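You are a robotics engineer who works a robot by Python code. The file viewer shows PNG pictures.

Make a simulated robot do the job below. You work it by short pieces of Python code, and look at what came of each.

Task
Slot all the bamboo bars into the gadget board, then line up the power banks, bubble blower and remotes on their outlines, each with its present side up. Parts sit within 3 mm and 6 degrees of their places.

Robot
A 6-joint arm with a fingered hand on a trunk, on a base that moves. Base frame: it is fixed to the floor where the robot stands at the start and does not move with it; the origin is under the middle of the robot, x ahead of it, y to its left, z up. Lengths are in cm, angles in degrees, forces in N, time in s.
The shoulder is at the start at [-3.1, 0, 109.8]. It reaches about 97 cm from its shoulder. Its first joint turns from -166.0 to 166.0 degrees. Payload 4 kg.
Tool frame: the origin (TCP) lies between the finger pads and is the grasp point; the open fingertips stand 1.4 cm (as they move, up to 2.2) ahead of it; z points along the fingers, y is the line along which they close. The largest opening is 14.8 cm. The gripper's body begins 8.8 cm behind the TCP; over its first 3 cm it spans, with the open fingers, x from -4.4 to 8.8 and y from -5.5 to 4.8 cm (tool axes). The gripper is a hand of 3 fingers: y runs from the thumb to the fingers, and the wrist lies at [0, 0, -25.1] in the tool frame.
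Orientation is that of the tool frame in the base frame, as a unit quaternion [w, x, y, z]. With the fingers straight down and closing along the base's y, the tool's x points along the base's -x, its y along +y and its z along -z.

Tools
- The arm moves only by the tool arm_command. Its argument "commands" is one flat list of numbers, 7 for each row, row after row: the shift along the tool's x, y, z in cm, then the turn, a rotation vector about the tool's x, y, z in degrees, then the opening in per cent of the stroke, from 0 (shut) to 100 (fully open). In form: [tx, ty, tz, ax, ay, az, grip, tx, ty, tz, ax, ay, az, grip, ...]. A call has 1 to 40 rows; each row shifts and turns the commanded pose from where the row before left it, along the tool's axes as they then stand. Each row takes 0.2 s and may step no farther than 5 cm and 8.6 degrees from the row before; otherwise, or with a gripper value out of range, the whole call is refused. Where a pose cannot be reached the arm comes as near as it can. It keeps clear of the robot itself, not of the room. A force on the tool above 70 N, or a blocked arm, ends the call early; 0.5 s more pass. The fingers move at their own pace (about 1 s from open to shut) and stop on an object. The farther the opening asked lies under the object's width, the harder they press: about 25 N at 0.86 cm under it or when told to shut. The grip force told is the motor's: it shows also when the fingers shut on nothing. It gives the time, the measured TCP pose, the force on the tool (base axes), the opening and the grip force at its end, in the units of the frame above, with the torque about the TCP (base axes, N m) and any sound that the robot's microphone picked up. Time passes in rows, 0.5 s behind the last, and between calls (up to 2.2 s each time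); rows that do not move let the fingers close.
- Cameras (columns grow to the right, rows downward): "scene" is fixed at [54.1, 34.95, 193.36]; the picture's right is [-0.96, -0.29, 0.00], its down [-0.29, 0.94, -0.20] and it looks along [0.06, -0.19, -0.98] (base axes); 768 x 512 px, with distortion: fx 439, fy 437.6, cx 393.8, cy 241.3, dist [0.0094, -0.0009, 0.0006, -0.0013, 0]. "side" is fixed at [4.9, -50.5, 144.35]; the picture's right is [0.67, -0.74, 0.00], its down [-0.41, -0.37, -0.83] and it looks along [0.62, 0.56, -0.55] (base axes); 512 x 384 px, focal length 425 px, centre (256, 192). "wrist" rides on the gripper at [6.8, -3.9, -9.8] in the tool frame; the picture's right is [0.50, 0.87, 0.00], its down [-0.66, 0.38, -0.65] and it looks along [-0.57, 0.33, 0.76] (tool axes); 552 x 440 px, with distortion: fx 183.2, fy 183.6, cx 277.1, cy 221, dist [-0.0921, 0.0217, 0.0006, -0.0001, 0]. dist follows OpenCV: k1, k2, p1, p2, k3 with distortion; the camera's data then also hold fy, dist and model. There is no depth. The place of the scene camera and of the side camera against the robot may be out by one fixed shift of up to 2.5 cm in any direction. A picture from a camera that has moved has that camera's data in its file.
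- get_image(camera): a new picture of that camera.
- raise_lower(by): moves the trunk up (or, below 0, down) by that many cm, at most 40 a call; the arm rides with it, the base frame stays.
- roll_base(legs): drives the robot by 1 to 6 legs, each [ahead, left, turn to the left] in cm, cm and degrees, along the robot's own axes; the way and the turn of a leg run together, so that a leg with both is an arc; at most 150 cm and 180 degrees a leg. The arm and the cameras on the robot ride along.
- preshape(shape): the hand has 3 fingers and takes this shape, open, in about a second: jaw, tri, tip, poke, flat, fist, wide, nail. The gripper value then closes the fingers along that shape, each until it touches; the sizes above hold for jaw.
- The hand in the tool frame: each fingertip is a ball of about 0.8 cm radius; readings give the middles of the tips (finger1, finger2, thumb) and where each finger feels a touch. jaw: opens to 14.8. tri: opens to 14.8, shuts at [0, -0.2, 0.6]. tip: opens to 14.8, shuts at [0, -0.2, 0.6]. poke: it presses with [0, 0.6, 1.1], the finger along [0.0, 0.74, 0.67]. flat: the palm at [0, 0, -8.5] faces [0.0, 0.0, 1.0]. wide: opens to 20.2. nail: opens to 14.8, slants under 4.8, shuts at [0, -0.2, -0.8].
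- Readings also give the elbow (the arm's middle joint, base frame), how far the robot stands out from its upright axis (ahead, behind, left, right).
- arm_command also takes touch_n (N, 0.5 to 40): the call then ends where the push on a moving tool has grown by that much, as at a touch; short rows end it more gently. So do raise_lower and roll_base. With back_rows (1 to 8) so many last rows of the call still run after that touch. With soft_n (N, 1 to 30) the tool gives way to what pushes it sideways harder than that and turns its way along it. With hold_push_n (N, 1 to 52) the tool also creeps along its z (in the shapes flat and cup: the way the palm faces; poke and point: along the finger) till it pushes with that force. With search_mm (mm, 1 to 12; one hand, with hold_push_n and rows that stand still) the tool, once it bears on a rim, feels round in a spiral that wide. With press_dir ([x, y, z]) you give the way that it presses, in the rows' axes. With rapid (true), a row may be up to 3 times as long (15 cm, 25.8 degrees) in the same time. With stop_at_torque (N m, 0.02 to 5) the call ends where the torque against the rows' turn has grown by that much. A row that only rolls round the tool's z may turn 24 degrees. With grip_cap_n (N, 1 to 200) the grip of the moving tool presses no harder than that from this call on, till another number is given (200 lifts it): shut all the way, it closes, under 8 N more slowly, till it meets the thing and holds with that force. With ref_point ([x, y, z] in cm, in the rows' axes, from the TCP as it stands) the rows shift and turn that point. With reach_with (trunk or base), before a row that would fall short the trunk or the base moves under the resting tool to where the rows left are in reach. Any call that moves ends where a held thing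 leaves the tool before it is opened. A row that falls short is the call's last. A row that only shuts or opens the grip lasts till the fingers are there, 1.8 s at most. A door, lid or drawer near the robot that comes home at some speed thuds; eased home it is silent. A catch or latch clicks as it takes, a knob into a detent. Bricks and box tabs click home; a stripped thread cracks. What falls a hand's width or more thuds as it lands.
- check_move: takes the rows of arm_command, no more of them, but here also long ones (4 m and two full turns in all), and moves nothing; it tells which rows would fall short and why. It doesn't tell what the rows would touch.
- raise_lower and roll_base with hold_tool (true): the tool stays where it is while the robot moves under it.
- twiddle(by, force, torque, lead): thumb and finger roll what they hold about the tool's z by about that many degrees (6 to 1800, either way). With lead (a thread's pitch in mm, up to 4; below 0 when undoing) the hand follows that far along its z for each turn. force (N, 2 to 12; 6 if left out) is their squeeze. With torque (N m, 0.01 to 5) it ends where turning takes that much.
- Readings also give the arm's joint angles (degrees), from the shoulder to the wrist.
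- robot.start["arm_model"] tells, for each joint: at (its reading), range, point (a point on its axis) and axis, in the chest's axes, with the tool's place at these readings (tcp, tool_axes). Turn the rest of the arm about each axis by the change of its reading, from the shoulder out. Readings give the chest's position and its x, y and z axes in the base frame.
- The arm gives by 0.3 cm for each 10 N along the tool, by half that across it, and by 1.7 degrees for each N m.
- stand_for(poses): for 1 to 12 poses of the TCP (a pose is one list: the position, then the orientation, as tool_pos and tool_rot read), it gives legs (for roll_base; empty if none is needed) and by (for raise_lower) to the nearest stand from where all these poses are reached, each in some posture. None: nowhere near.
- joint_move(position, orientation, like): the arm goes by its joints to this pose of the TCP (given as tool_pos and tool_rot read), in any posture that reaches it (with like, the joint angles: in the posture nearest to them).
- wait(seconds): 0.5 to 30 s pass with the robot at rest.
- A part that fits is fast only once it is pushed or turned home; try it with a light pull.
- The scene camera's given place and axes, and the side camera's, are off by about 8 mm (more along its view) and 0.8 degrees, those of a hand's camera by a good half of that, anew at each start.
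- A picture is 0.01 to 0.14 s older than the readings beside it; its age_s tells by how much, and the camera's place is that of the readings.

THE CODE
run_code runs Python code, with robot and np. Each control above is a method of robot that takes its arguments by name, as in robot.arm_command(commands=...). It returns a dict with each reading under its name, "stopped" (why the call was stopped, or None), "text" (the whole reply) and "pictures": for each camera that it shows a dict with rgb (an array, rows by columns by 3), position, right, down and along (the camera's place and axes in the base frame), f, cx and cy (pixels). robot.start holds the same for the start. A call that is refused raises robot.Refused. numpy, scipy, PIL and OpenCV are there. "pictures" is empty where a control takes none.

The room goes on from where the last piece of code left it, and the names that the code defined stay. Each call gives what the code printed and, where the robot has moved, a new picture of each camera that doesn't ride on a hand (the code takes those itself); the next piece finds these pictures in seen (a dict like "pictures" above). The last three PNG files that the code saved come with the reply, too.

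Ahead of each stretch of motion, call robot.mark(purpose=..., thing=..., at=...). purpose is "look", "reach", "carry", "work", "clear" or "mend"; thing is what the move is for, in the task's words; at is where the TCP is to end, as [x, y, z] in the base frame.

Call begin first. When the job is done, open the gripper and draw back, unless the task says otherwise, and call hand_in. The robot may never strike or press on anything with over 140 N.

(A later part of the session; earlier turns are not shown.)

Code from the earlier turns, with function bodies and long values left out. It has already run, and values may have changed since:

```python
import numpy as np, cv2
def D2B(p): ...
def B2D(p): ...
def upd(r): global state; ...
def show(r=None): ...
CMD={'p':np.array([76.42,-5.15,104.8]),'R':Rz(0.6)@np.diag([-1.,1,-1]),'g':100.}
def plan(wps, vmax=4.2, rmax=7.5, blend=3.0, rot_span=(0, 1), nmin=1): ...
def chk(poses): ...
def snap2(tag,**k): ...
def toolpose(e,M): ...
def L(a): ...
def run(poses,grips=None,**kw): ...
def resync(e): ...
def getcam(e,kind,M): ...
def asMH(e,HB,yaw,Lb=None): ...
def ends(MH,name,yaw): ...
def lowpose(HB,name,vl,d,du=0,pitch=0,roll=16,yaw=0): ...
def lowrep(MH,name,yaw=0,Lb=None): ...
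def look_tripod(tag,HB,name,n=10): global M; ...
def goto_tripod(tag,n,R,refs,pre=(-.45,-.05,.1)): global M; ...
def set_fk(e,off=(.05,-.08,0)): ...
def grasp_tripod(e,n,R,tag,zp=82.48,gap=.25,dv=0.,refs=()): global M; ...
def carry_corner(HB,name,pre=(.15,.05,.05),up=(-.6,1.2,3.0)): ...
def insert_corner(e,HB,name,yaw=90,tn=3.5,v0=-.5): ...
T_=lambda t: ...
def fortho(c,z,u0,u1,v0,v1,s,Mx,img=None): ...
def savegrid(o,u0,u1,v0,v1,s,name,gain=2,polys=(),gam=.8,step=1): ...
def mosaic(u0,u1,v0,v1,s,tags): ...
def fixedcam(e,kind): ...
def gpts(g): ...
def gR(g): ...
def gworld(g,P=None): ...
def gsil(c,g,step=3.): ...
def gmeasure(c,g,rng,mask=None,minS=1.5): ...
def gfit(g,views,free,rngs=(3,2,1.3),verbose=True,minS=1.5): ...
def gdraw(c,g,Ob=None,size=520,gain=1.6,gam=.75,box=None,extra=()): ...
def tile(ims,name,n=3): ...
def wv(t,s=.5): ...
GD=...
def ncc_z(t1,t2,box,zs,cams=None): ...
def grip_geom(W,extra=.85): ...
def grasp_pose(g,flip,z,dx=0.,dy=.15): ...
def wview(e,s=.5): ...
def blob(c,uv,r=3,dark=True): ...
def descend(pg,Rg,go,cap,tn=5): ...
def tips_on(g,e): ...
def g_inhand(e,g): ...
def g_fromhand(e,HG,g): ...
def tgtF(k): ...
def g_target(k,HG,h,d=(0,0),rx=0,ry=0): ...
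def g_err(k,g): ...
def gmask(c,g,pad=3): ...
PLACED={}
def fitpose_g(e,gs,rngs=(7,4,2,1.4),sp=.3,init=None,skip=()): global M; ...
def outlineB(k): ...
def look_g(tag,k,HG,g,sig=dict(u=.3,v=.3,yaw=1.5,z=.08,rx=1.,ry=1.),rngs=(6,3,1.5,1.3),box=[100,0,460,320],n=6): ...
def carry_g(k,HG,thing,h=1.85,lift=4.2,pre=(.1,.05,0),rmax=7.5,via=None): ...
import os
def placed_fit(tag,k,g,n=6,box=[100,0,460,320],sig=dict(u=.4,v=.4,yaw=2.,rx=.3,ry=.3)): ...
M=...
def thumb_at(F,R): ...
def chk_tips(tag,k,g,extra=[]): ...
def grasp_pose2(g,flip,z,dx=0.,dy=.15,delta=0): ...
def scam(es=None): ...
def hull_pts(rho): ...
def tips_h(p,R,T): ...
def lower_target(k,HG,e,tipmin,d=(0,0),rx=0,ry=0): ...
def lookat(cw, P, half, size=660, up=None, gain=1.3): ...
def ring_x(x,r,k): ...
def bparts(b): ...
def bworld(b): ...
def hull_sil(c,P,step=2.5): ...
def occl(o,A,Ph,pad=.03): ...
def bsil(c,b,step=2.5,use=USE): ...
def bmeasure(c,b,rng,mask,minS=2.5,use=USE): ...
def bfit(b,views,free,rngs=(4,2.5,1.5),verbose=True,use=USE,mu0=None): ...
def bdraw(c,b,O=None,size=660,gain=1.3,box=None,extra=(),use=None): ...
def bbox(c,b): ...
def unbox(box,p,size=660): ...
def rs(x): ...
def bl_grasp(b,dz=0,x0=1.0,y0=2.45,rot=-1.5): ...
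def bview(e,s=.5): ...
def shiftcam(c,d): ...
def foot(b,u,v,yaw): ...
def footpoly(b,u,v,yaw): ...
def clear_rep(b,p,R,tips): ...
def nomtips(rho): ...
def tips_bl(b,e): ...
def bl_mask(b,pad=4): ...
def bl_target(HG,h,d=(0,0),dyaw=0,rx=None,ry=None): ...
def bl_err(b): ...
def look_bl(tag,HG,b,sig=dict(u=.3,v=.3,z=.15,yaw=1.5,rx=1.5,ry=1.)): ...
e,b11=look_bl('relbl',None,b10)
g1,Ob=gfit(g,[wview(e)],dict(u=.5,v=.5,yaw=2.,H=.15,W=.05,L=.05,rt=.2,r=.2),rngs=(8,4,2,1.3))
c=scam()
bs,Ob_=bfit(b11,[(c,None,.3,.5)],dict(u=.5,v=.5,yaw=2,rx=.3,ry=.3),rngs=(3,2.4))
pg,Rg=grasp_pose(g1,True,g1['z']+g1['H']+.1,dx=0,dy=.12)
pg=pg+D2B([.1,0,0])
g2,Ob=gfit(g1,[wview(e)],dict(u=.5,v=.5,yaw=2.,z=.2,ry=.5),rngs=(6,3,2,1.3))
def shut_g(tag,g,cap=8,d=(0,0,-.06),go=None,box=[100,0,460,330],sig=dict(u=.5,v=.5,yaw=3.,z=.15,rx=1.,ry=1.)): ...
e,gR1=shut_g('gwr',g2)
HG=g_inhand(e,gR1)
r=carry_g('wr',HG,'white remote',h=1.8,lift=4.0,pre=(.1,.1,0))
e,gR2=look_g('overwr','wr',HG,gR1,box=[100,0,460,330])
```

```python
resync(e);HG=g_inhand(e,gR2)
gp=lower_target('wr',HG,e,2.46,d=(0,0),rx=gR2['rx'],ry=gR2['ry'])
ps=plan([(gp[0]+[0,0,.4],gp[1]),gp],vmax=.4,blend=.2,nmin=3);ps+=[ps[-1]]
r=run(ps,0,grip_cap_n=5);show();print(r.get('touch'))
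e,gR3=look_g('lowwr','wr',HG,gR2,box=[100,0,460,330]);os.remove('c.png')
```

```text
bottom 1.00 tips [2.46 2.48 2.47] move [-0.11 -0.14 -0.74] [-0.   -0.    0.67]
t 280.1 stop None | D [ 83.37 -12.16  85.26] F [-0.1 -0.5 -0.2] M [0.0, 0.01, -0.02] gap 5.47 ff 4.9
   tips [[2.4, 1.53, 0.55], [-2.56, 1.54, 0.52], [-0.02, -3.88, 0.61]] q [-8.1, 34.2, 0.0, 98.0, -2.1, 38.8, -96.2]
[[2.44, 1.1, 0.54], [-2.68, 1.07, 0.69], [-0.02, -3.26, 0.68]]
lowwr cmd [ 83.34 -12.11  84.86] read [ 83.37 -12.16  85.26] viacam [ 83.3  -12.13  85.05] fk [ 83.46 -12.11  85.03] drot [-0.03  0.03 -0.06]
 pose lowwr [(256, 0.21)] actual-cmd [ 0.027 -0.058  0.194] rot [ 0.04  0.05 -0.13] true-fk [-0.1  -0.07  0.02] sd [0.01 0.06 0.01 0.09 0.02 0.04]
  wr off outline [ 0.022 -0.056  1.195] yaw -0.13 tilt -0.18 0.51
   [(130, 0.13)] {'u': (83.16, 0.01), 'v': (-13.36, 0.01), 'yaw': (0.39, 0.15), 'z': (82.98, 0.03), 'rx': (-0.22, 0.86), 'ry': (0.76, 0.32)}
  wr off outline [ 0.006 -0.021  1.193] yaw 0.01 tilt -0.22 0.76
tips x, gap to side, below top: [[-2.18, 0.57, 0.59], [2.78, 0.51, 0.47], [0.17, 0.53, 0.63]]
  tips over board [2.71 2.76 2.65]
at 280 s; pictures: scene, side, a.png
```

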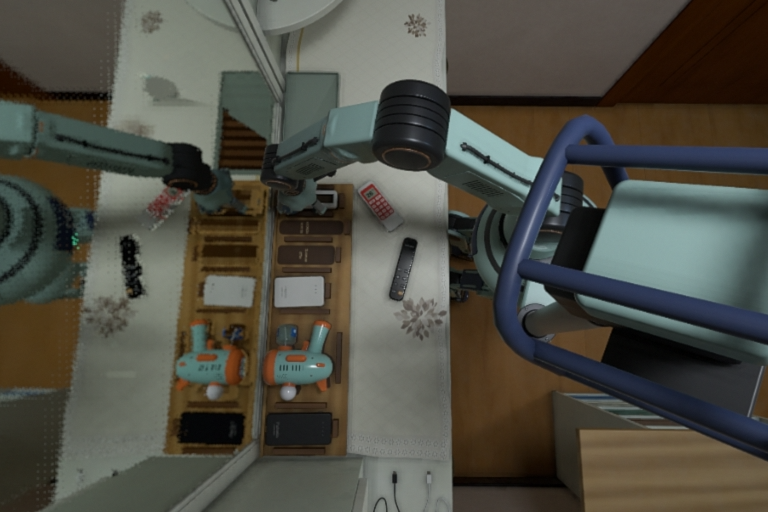

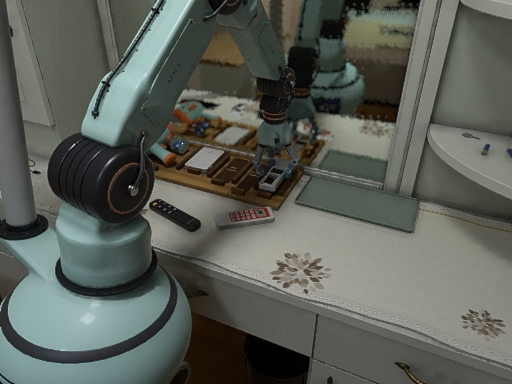

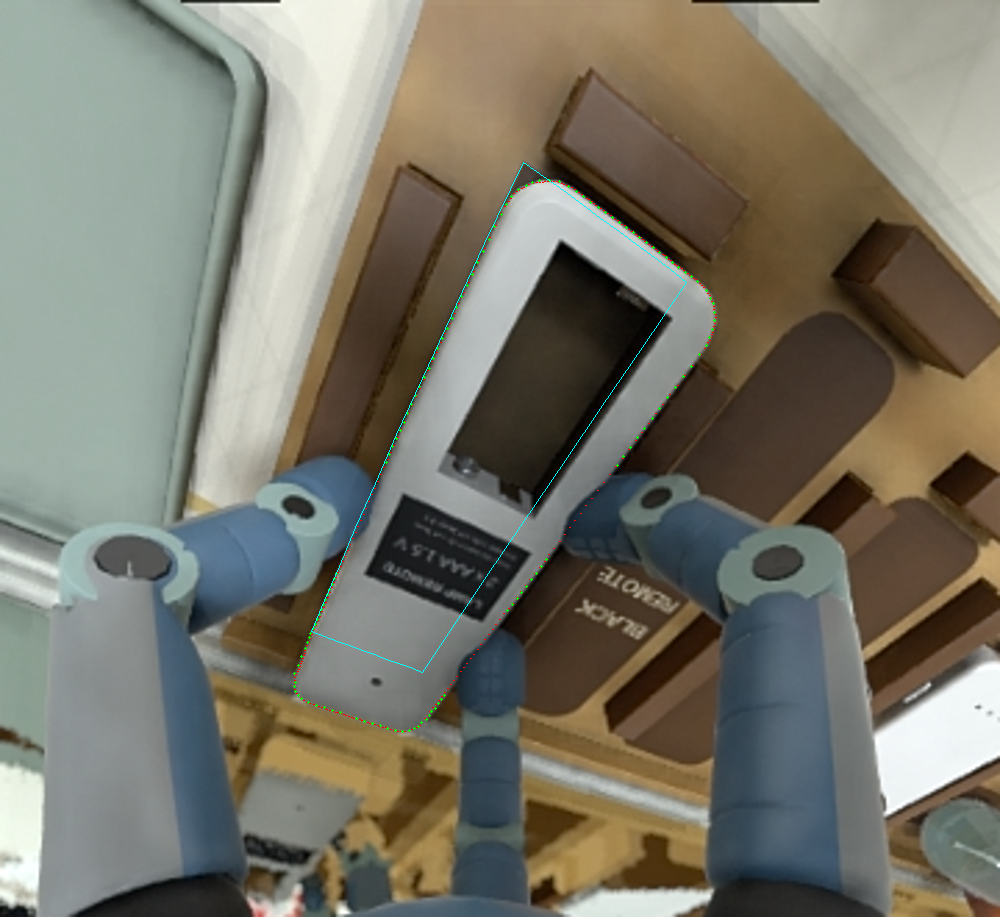

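```python
p=CMD['p']-[0,0,.18];R=CMD['R']
robot.mark(purpose='clear',thing='white remote',at=L(p))
r=run([(p,R)]*5,[0,0,52,52,52]);show();print(r.get('touch'))
e,gP=placed_fit('relwr','wr',gR3,box=[100,0,460,330],sig=dict(u=.4,v=.4,yaw=2.,rx=.3,ry=.3,z=.15))
pa,Ra=toolpose(e,M);print('  tips over board',np.round([(pa+Ra@t)[2]-M['zb'] for t in np.array(e['state']['fingertips'])],2))
```

```text
t 281.8 stop None | D [ 83.49 -12.16  84.92] F [-0.1  0.  -0.3] M [0.01, 0.04, 0.0] gap 7.62 ff 0.0
   tips [[3.92, 2.37, 0.57], [-3.99, 2.28, 0.56], [0.0, -4.68, 0.53]] q [-8.1, 34.4, 0.0, 98.1, -2.1, 38.5, -96.2]
None
relwr cmd [ 83.34 -12.11  84.68] read [ 83.49 -12.16  84.92] viacam [ 83.38 -12.18  84.94] fk [ 83.43 -12.09  84.82] drot [-0.03  0.03 -0.06]
 pose relwr [(270, 0.25)] actual-cmd [ 0.064 -0.071  0.161] rot [ 0.04  0.05 -0.13] true-fk [-0.02 -0.09  0.03] sd [0.01 0.06 0.01 0.08 0.02 0.04]
   [(162, 0.22)] {'u': (83.1, 0.02), 'v': (-13.45, 0.01), 'yaw': (1.08, 0.16), 'rx': (-0.03, 0.3), 'ry': (0.14, 0.26), 'z': (81.85, 0.04)}
  wr off outline [-0.06  -0.108  0.064] yaw 0.69 tilt -0.03 0.14
  tips over board [2.47 2.51 2.52]
at 282 s; pictures: scene, side, a.png
```

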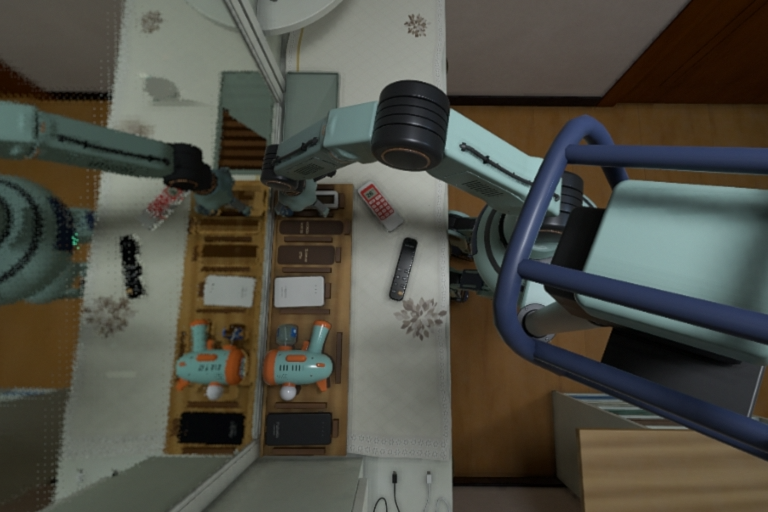

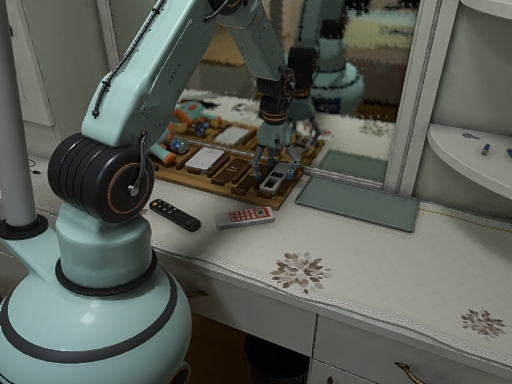

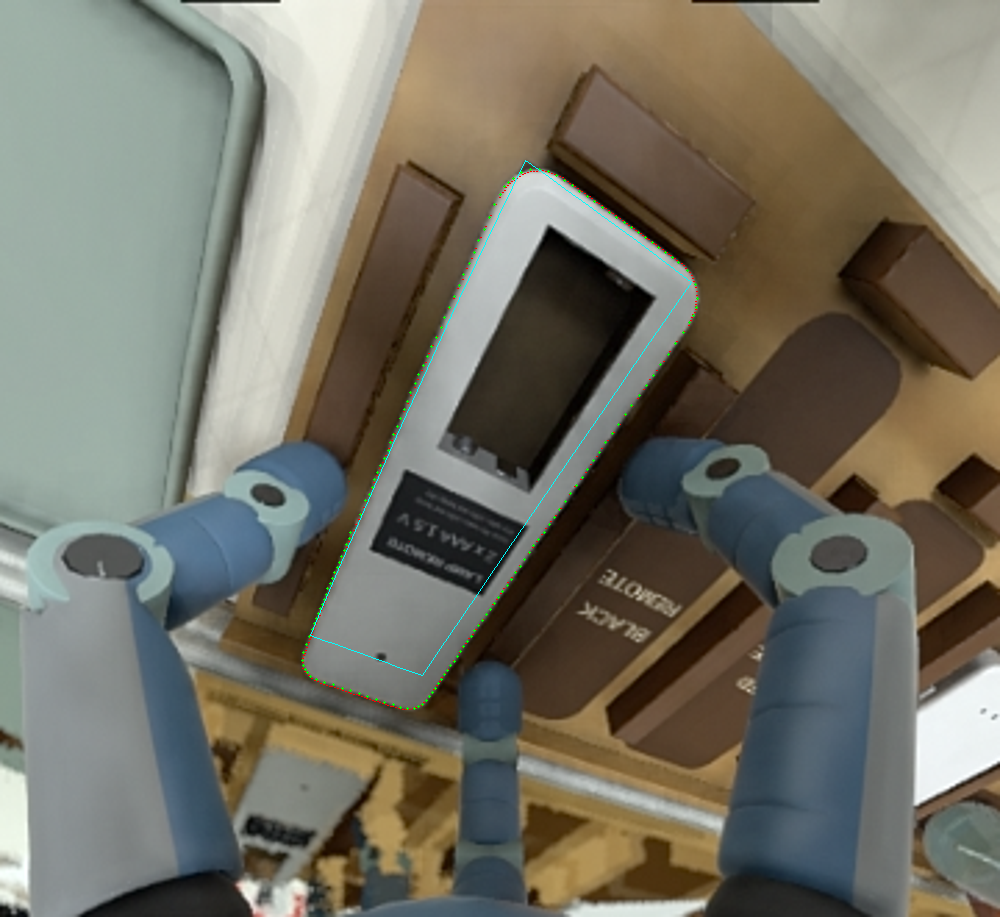

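```python
PLACED['wr']=gP
g=dict(GD['br']);rc,go=grip_geom(g['W']);go+=2
ph,Rh=grasp_pose(g,True,80.4+g['H']+.1+3.0,dx=0.,dy=.1);print(B2D(ph),go)
resync(e);c0=CMD['p'].copy();R=CMD['R']
ps=plan([(c0+[0,0,2.8],R),(ph+[0,0,1.8],Rh),(ph,Rh)],blend=1.6,vmax=4.2,rmax=8.);ps+=[ps[-1]]*2
print(len(ps),chk(ps))
robot.mark(purpose='reach',thing='black remote',at=L(ph-[0,0,3]))
r=run(ps,[52]*3+[go]*(len(ps)-3));show()
e=snap2('hovbr',cams=('wrist','side'),n=6);set_fk(e,off=(-.1,-.15,0))
g1,Ob=gfit(g,[wview(e)],dict(u=.5,v=.5,yaw=2.,H=.15,W=.05,L=.05,rt=.2,rb=.2,r=.2),rngs=(8,4,2,1.3));tips_on(g1,e)
gdraw(getcam(e,'wrist',M),g1,Ob[0],size=1300,box=[40,0,520,340],gain=1.2,gam=.7).save('a.png')
```

```text
[57.67182103  4.2235197  85.19832111] 46
15 every row is in reach
t 285.0 stop None | D [57.54  4.11 85.28] F [ 0.3  0.7 -0.4] M [-0.01, 0.01, -0.01] gap 6.82 ff 0.1
   tips [[3.62, 2.15, 0.62], [-3.6, 2.11, 0.65], [0.1, -4.07, 0.51]] q [-34.7, 13.8, 0.0, 146.5, -22.2, 13.7, -126.5]
hovbr cmd [57.67  4.22 85.2 ] read [57.54  4.11 85.28] viacam [57.55  4.16 85.32] fk [57.52  4.16 85.32] drot [-0.25  0.24  0.01]
   [(132, 0.12)] {'u': (58.55, 0.02), 'v': (4.19, 0.03), 'yaw': (75.66, 0.15), 'H': (1.64, 0.1), 'W': (3.63, 0.03), 'L': (16.42, 0.05), 'rt': (0.39, 0.15), 'rb': (0.53, 0.19), 'r': (1.08, 0.08)}
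tips x, gap to side, below top: [[-4.1, 1.34, -2.65], [3.12, 1.38, -2.6], [-0.5, 1.22, -2.74]]
at 285 s; pictures: scene, side, a.png
```

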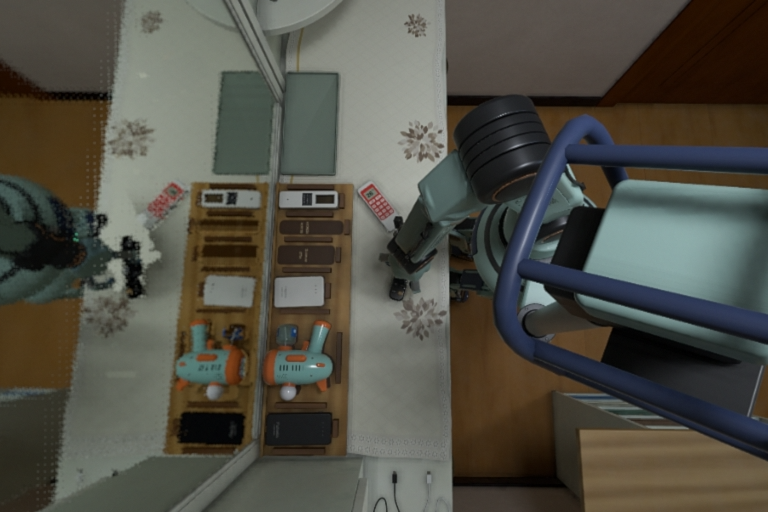

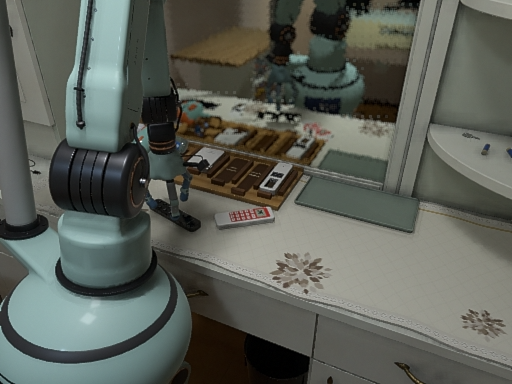

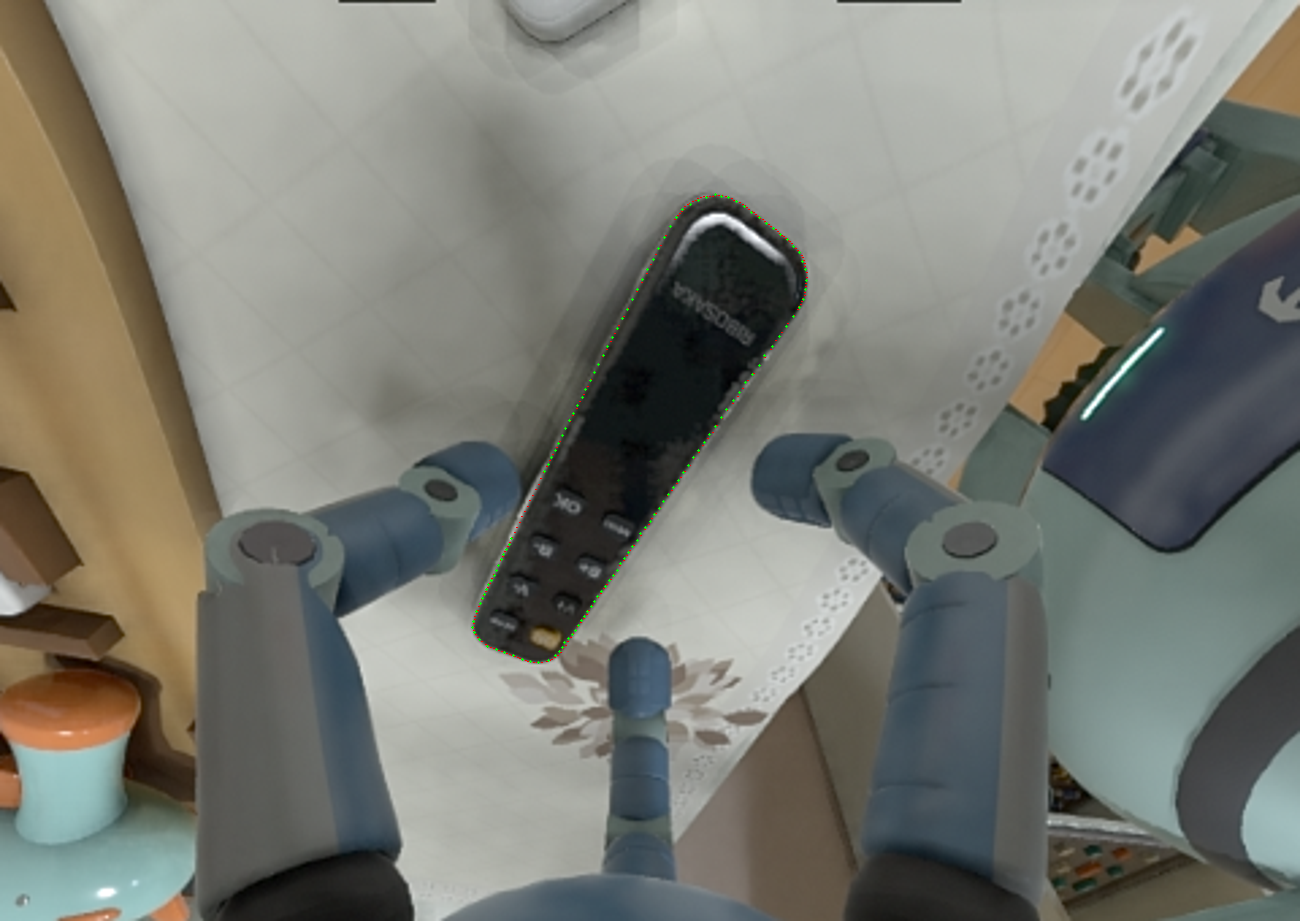

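```python
resync(e)
pg,Rg=grasp_pose(g1,True,g1['z']+g1['H']+.0,dx=0.1,dy=.12);print(B2D(pg),B2D(pg-CMD['p']),chk([((pg+CMD['p'])/2,Rg),(pg,Rg)]))
r=descend(pg,Rg,46,8);print(r.get('touch'))
e=snap2('prebr',cams=('wrist','side'),n=6);set_fk(e,off=(-.1,-.15,0))
g2,Ob=gfit(g1,[wview(e)],dict(u=.5,v=.5,yaw=2.,z=.2,ry=.5),rngs=(6,3,2,1.3));tips_on(g2,e)
gdraw(getcam(e,'wrist',M),g2,Ob[0],size=1100,box=[100,0,460,330],gain=1.3,gam=.7).save('a.png')
c=scam()
for k in ('wr','wb','bb'):
    gs,Ob_=gfit(PLACED[k],[(c,np.zeros(c['rgb'].shape[:2],bool),.3,1.)],dict(u=.5,v=.5,yaw=2.),rngs=(2,1.5,1.3));g_err(k,gs)
```

```text
[57.62996869  4.31951482 82.04050103] [ 0.19876162  0.3092304  -3.25689341] every row is in reach
t 286.8 stop None | D [57.99  4.58 82.11] F [ 0.5 -0.  -0.2] M [-0.01, 0.01, -0.01] gap 6.82 ff 0.0
   tips [[3.62, 2.15, 0.62], [-3.6, 2.11, 0.65], [0.1, -4.07, 0.51]] q [-34.6, 20.7, 0.0, 145.7, -38.0, 7.8, -110.0]
None
prebr cmd [57.63  4.32 82.04] read [57.99  4.58 82.11] viacam [57.96  4.58 82.01] fk [57.95  4.69 82.05] drot [0.24 0.09 0.18]
   [(151, 0.16)] {'u': (58.51, 0.02), 'v': (4.1, 0.01), 'yaw': (75.69, 0.15), 'z': (80.32, 0.04), 'ry': (0.08, 0.34)}
tips x, gap to side, below top: [[-3.4, 1.06, 0.56], [3.82, 1.03, 0.56], [0.13, 1.52, 0.44]]
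   [(58, 0.25)] {'u': (83.14, 0.04), 'v': (-13.53, 0.03), 'yaw': (1.3, 0.48)}
  wr off outline [-0.016 -0.191  0.064] yaw 0.92 tilt -0.03 0.14
   [(58, 0.13)] {'u': (84.35, 0.03), 'v': (10.15, 0.02), 'yaw': (-177.18, 0.38)}
  wb off outline [-0.037  0.198  0.   ] yaw 2.43 tilt -0.42 0.44
   [(63, 0.38)] {'u': (82.53, 0.04), 'v': (42.04, 0.03), 'yaw': (-179.07, 0.39)}
  bb off outline [-0.131 -0.074  0.   ] yaw 0.55 tilt 0.01 -0.02
at 287 s; pictures: scene, side, a.png
```

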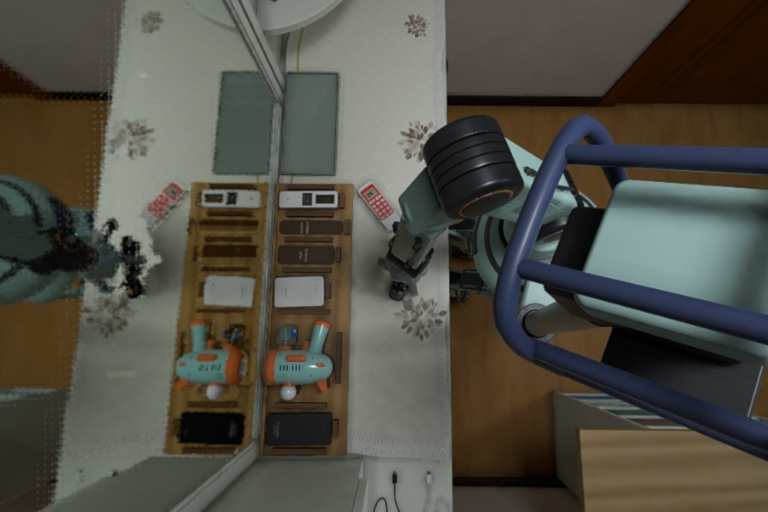

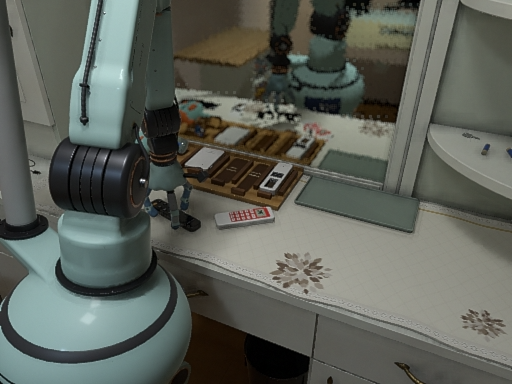

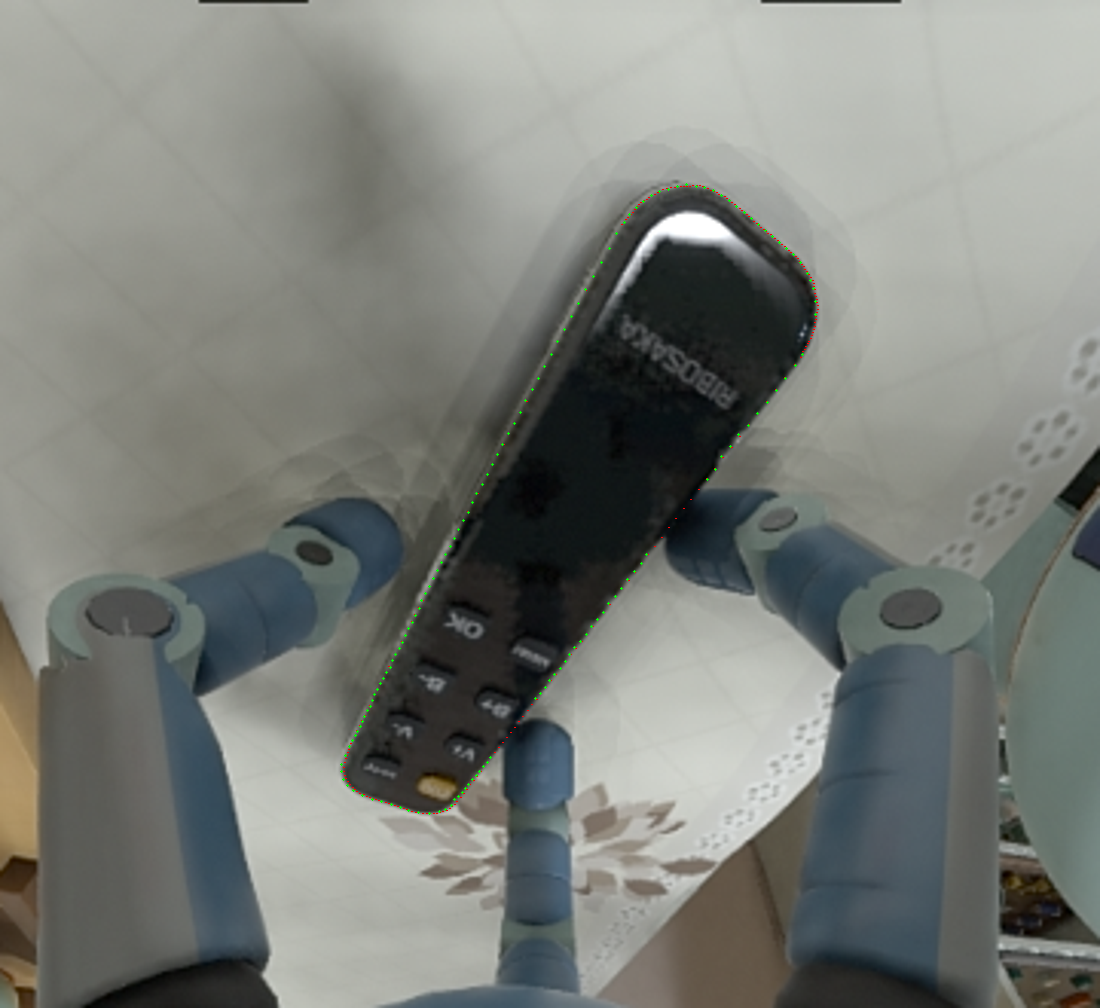

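```python
e,gR1=shut_g('gbr',g2,d=(0,0,-.1))
```

```text
t 288.6 stop None | D [57.94  4.54 82.1 ] F [-0.6  1.3  0.3] M [0.01, 0.01, 0.01] gap 4.87 ff 8.0
   tips [[2.11, 1.65, 0.36], [-2.07, 1.54, 0.42], [0.0, -3.48, 0.52]] q [-34.4, 20.9, 0.0, 145.7, -38.9, 7.6, -109.3]
[[2.04, 1.03, 0.42], [-2.14, 0.98, 0.42], [-0.05, -2.78, 0.56]]
gbr cmd [57.63  4.32 81.94] read [57.94  4.54 82.1 ] viacam [57.92  4.45 81.97] fk [57.96  4.61 81.94] drot [0.4  0.09 0.18]
   [(138, 0.13)] {'u': (58.66, 0.02), 'v': (4.05, 0.01), 'yaw': (75.73, 0.14), 'z': (80.46, 0.04), 'rx': (0.02, 0.95), 'ry': (0.29, 0.35)}
tips x, gap to side, below top: [[-1.96, 0.72, 0.51], [2.22, 0.62, 0.53], [0.15, 0.78, 0.65]]
at 289 s; pictures: scene, side, a.png
```

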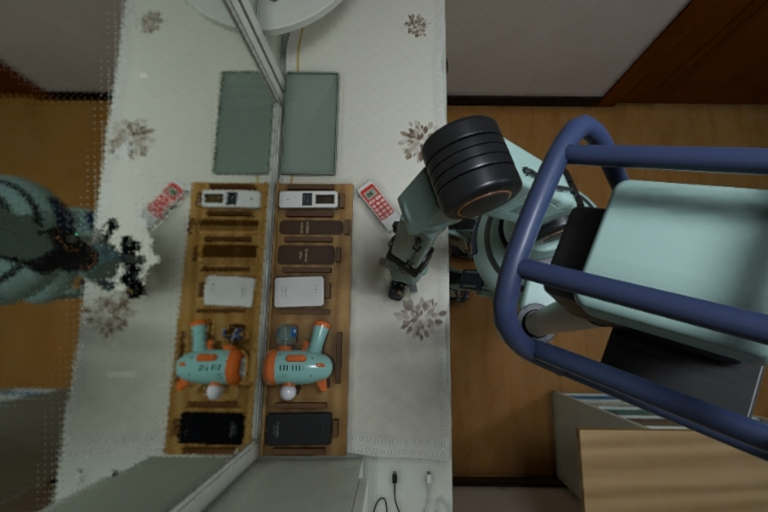

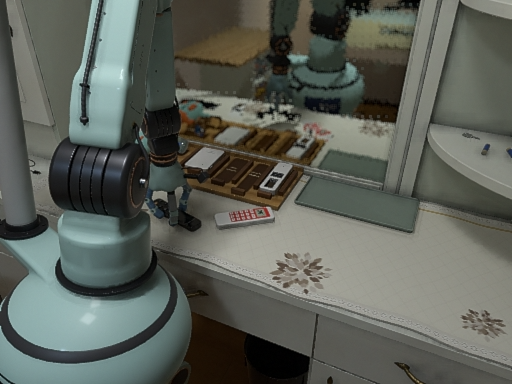

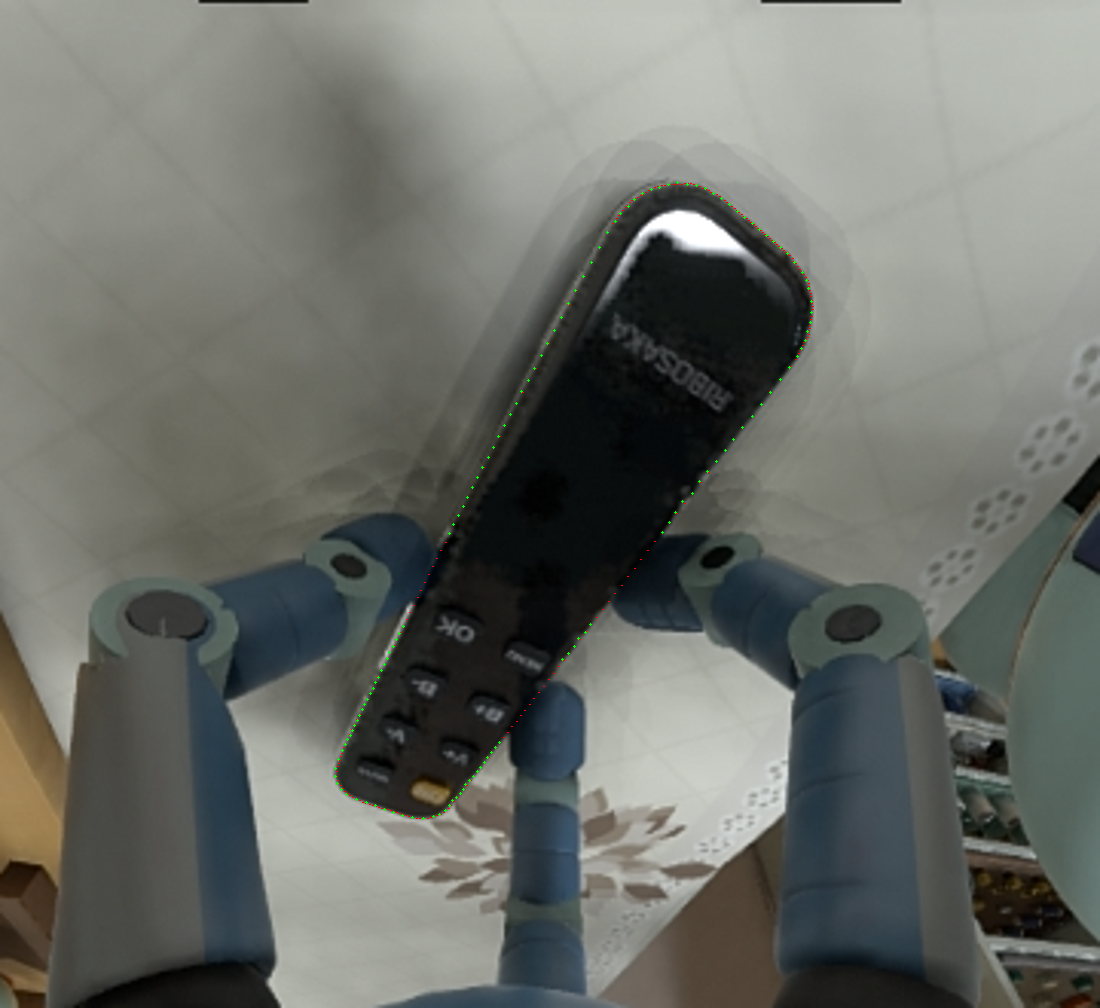

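```python
resync(e);HG=g_inhand(e,gR1)
r=carry_g('br',HG,'black remote',h=1.85,lift=4.2,pre=(.1,.0,0),rmax=7.8)
e,gR2=look_g('overbr','br',HG,gR1,box=[100,0,460,330])
```

```text
15 every row is in reach
t 291.8 stop None | D [82.62 -5.5  85.03] F [-0.7  0.1 -0.2] M [0.01, -0.03, 0.03] gap 4.68 ff 7.7
   tips [[2.11, 1.65, 0.36], [-1.99, 1.52, 0.46], [0.0, -3.48, 0.52]] q [-15.4, 33.0, 0.0, 101.1, -4.0, 37.0, -88.0]
[[2.07, 1.01, 0.34], [-2.01, 1.03, 0.43], [0.0, -2.83, 0.58]]
overbr cmd [82.59 -5.53 85.15] read [82.62 -5.5  85.03] viacam [82.79 -5.45 85.02] fk [82.73 -5.42 85.03] drot [-0.1   0.12 -0.14]
 pose overbr [(277, 0.22)] actual-cmd [ 0.007 -0.037 -0.142] rot [-0.01  0.17 -0.34] true-fk [-0.13 -0.15 -0.02] sd [0.01 0.05 0.01 0.09 0.01 0.04]
  br off outline [ 0.097 -0.037  1.708] yaw -0.34 tilt -0.01 0.17
   [(135, 0.24)] {'u': (82.44, 0.02), 'v': (-6.57, 0.02), 'yaw': (-0.12, 0.14), 'z': (83.55, 0.04), 'rx': (0.17, 0.97), 'ry': (0.81, 0.39)}
  br off outline [ 0.084 -0.146  1.761] yaw -0.50 tilt 0.17 0.81
tips x, gap to side, below top: [[-1.97, 0.83, 0.59], [2.13, 0.71, 0.61], [0.16, 0.67, 0.69]]
  tips over board [2.85 2.77 2.7 ]
at 292 s; pictures: scene, side, c.png, a.png
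```

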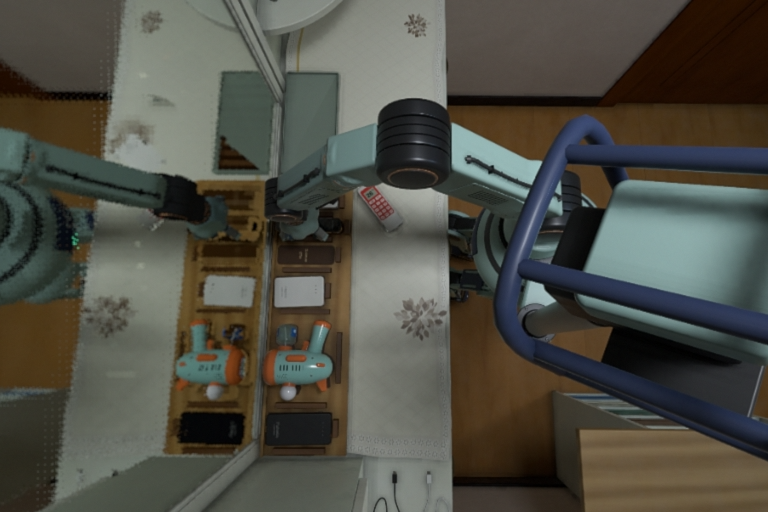

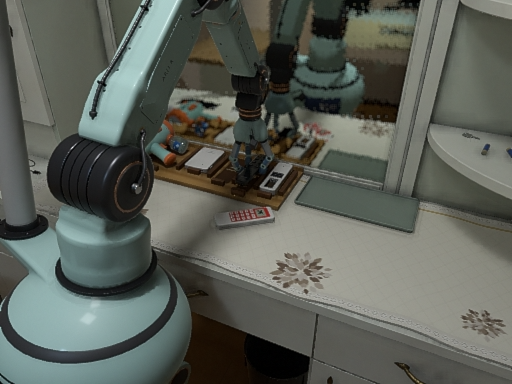

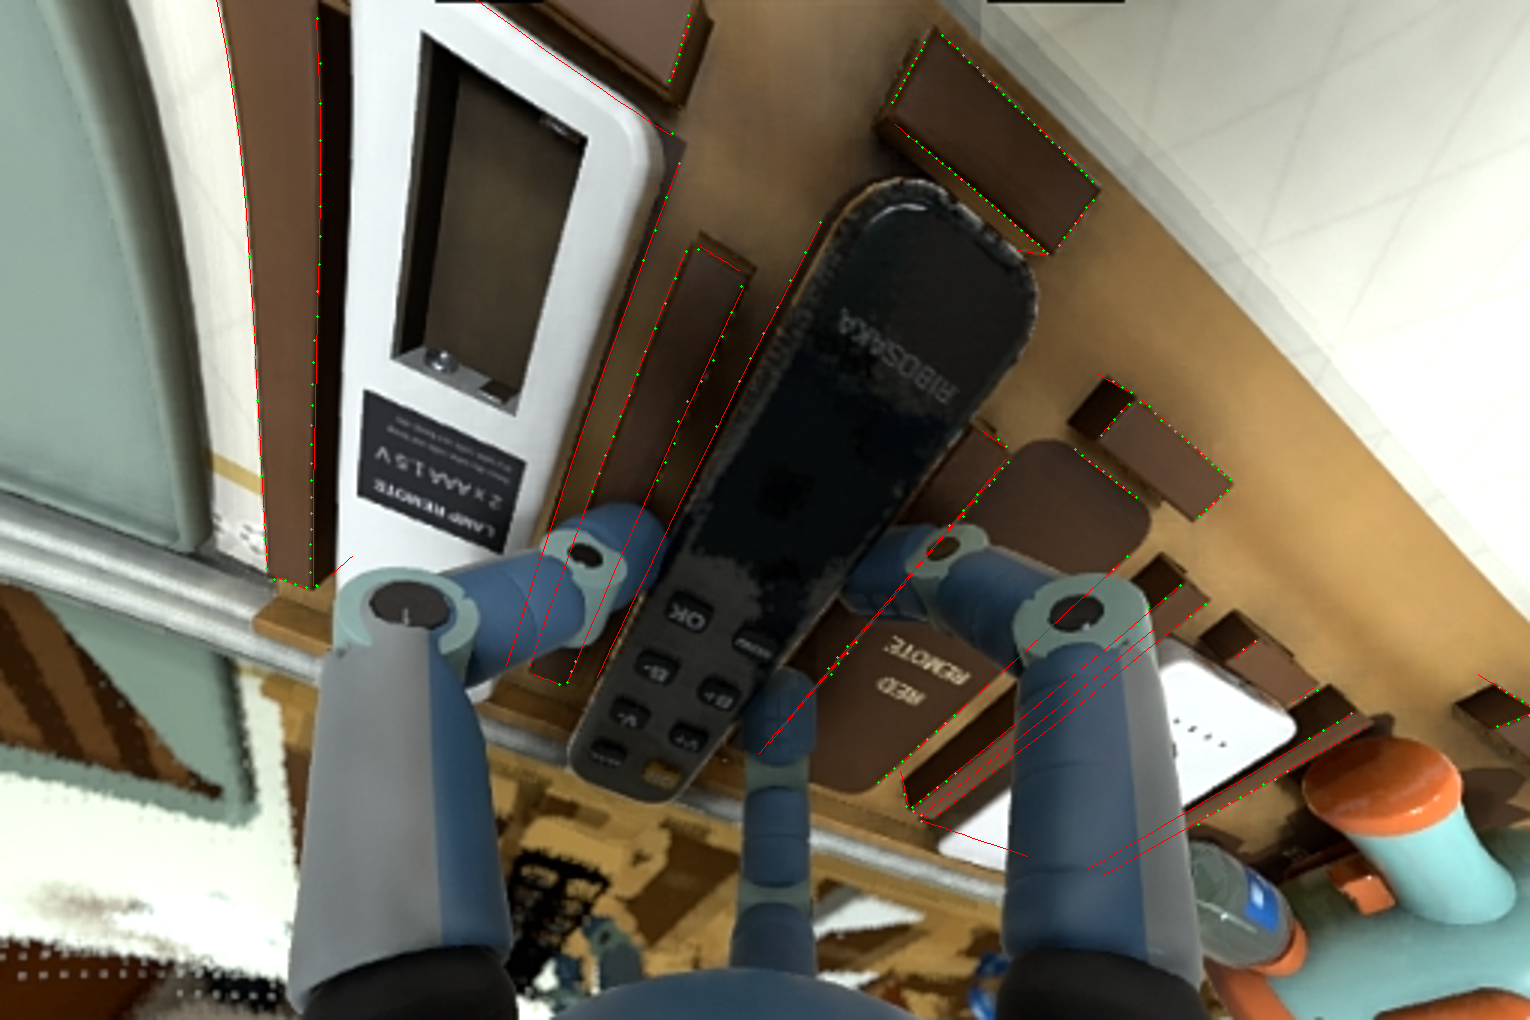

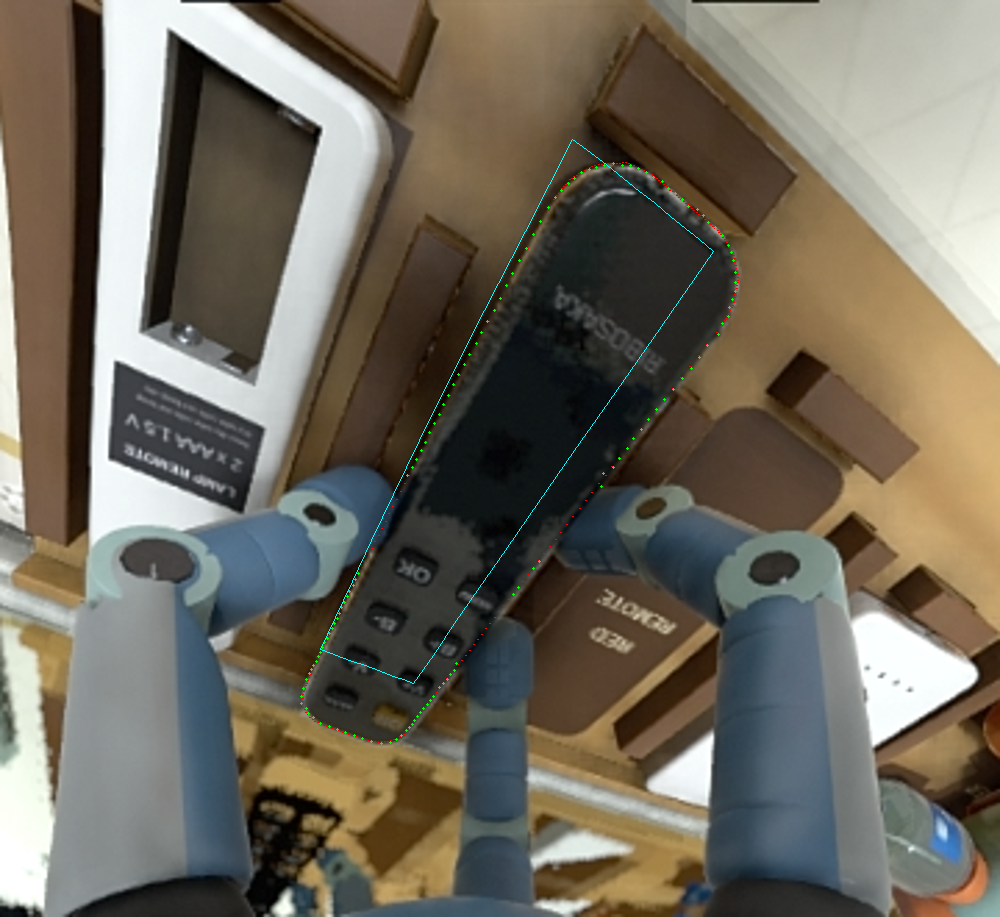

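```python
gx,Ob=gfit(dict(gR2,W=3.72,L=16.37),[wview(e)],dict(u=.3,v=.3,yaw=1.5,z=.2,rx=1,ry=1,W=.06,L=.04,rt=.15,rb=.15,r=.2),rngs=(3,2,1.3));g_err('br',gx);tips_on(gx,e)
c,mk,s_,rs_=wview(e);mk=mk|gmask(c,gx)
for k in ('wr','wb'):
    gs,Ob_=gfit(PLACED[k],[(c,mk,.5,1.)],dict(u=.3,v=.3,yaw=1.),rngs=(4,2,1.3));g_err(k,gs)
    if k=='wr': gdraw(c,gs,Ob_[0],size=1000,box=[90,0,290,260],gain=1.2,extra=[outlineB(k)]).save('a.png')
```

```text
[(135, 0.24)] {'u': (82.39, 0.03), 'v': (-6.5, 0.03), 'yaw': (-0.01, 0.17), 'z': (83.51, 0.1), 'rx': (0.25, 0.97), 'ry': (0.04, 0.53), 'W': (3.75, 0.04), 'L': (16.37, 0.04), 'rt': (0.39, 0.13), 'rb': (0.52, 0.15), 'r': (1.24, 0.06)}
  br off outline [ 0.032 -0.082  1.72 ] yaw -0.39 tilt 0.25 0.04
tips x, gap to side, below top: [[-1.9, 0.71, 0.52], [2.2, 0.59, 0.6], [0.22, 0.67, 0.65]]
   [(118, 0.13)] {'u': (83.06, 0.01), 'v': (-13.38, 0.01), 'yaw': (0.95, 0.14)}
  wr off outline [-0.095 -0.039  0.064] yaw 0.57 tilt -0.03 0.14
   [(53, 0.25)] {'u': (84.3, 0.02), 'v': (10.16, 0.04), 'yaw': (-177.49, 0.42)}
  wb off outline [-0.083  0.202  0.   ] yaw 2.13 tilt -0.42 0.44
at 292 s; pictures: a.png
```

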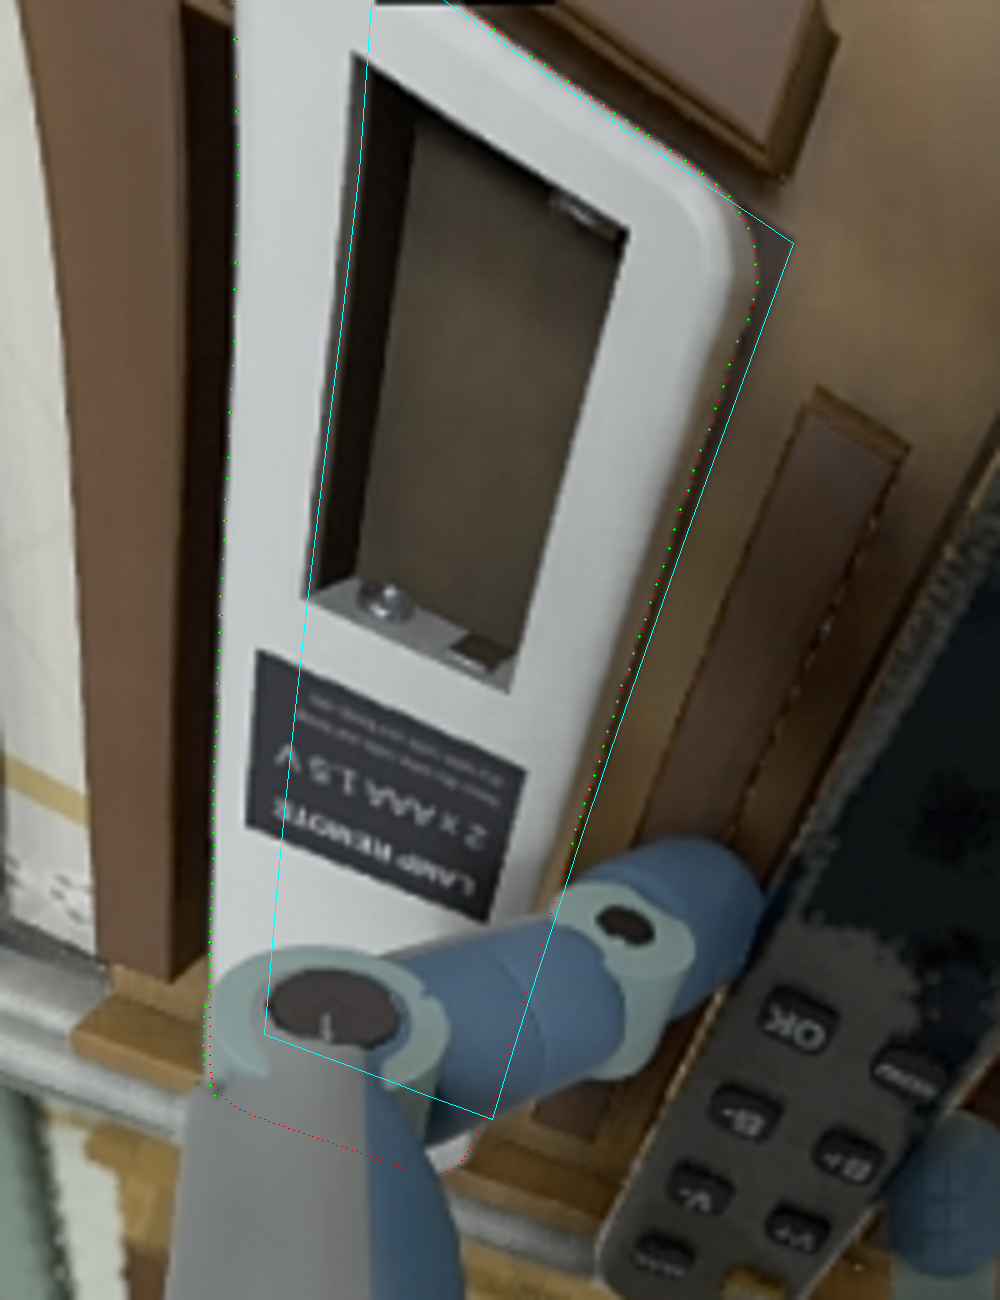

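```python
gR2=gx;resync(e);HG=g_inhand(e,gR2)
gp=lower_target('br',HG,e,2.38,d=(0,.05),rx=gR2['rx'],ry=gR2['ry']-.1)
ps=plan([gp],vmax=.2,nmin=2);ps+=[ps[-1]]
r=run(ps,0,grip_cap_n=4);show();print(r.get('touch'))
e,gR3=look_g('lowbr','br',HG,gR2,box=[100,0,460,330]);os.remove('c.png')
pa,Ra=toolpose(e,M);print('nominal tips',np.round(tips_h(pa,Ra,nomtips(4.2)),2))
```

```text
bottom 1.49 tips [2.38 2.41 2.39] move [-0.04  0.13 -0.22] [ 0.   -0.1   0.39]
t 292.8 stop None | D [82.62 -5.31 84.92] F [ 0.1 -0.  -0.8] M [0.01, -0.03, 0.0] gap 4.75 ff 4.2
   tips [[2.18, 1.62, 0.53], [-2.24, 1.61, 0.46], [0.0, -3.48, 0.52]] q [-15.6, 33.0, 0.0, 101.6, -4.1, 36.0, -88.3]
[[2.18, 1.0, 0.51], [-2.13, 0.89, 0.53], [-0.02, -2.7, 0.64]]
lowbr cmd [82.56 -5.43 84.79] read [82.62 -5.31 84.92] viacam [82.56 -5.32 84.78] fk [82.75 -5.22 84.83] drot [ 0.02 -0.52  0.27]
 pose lowbr [(274, 0.2)] actual-cmd [0.046 0.03  0.008] rot [ 0.02 -0.45  0.14] true-fk [-0.14 -0.18 -0.04] sd [0.01 0.05 0.01 0.09 0.01 0.04]
  br off outline [0.06  0.08  1.501] yaw 0.14 tilt 0.26 -0.50
   [(136, 0.26)] {'u': (82.44, 0.02), 'v': (-6.34, 0.02), 'yaw': (0.25, 0.15), 'z': (83.28, 0.04), 'rx': (0.29, 0.96), 'ry': (-0.48, 0.42)}
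  br off outline [0.088 0.076 1.493] yaw -0.13 tilt 0.29 -0.48
tips x, gap to side, below top: [[-2.01, 0.68, 0.69], [2.41, 0.69, 0.59], [0.2, 0.66, 0.64]]
  tips over board [2.44 2.58 2.48]
nominal tips [2.35 2.46 2.4 ]
at 293 s; pictures: scene, side, a.png
```

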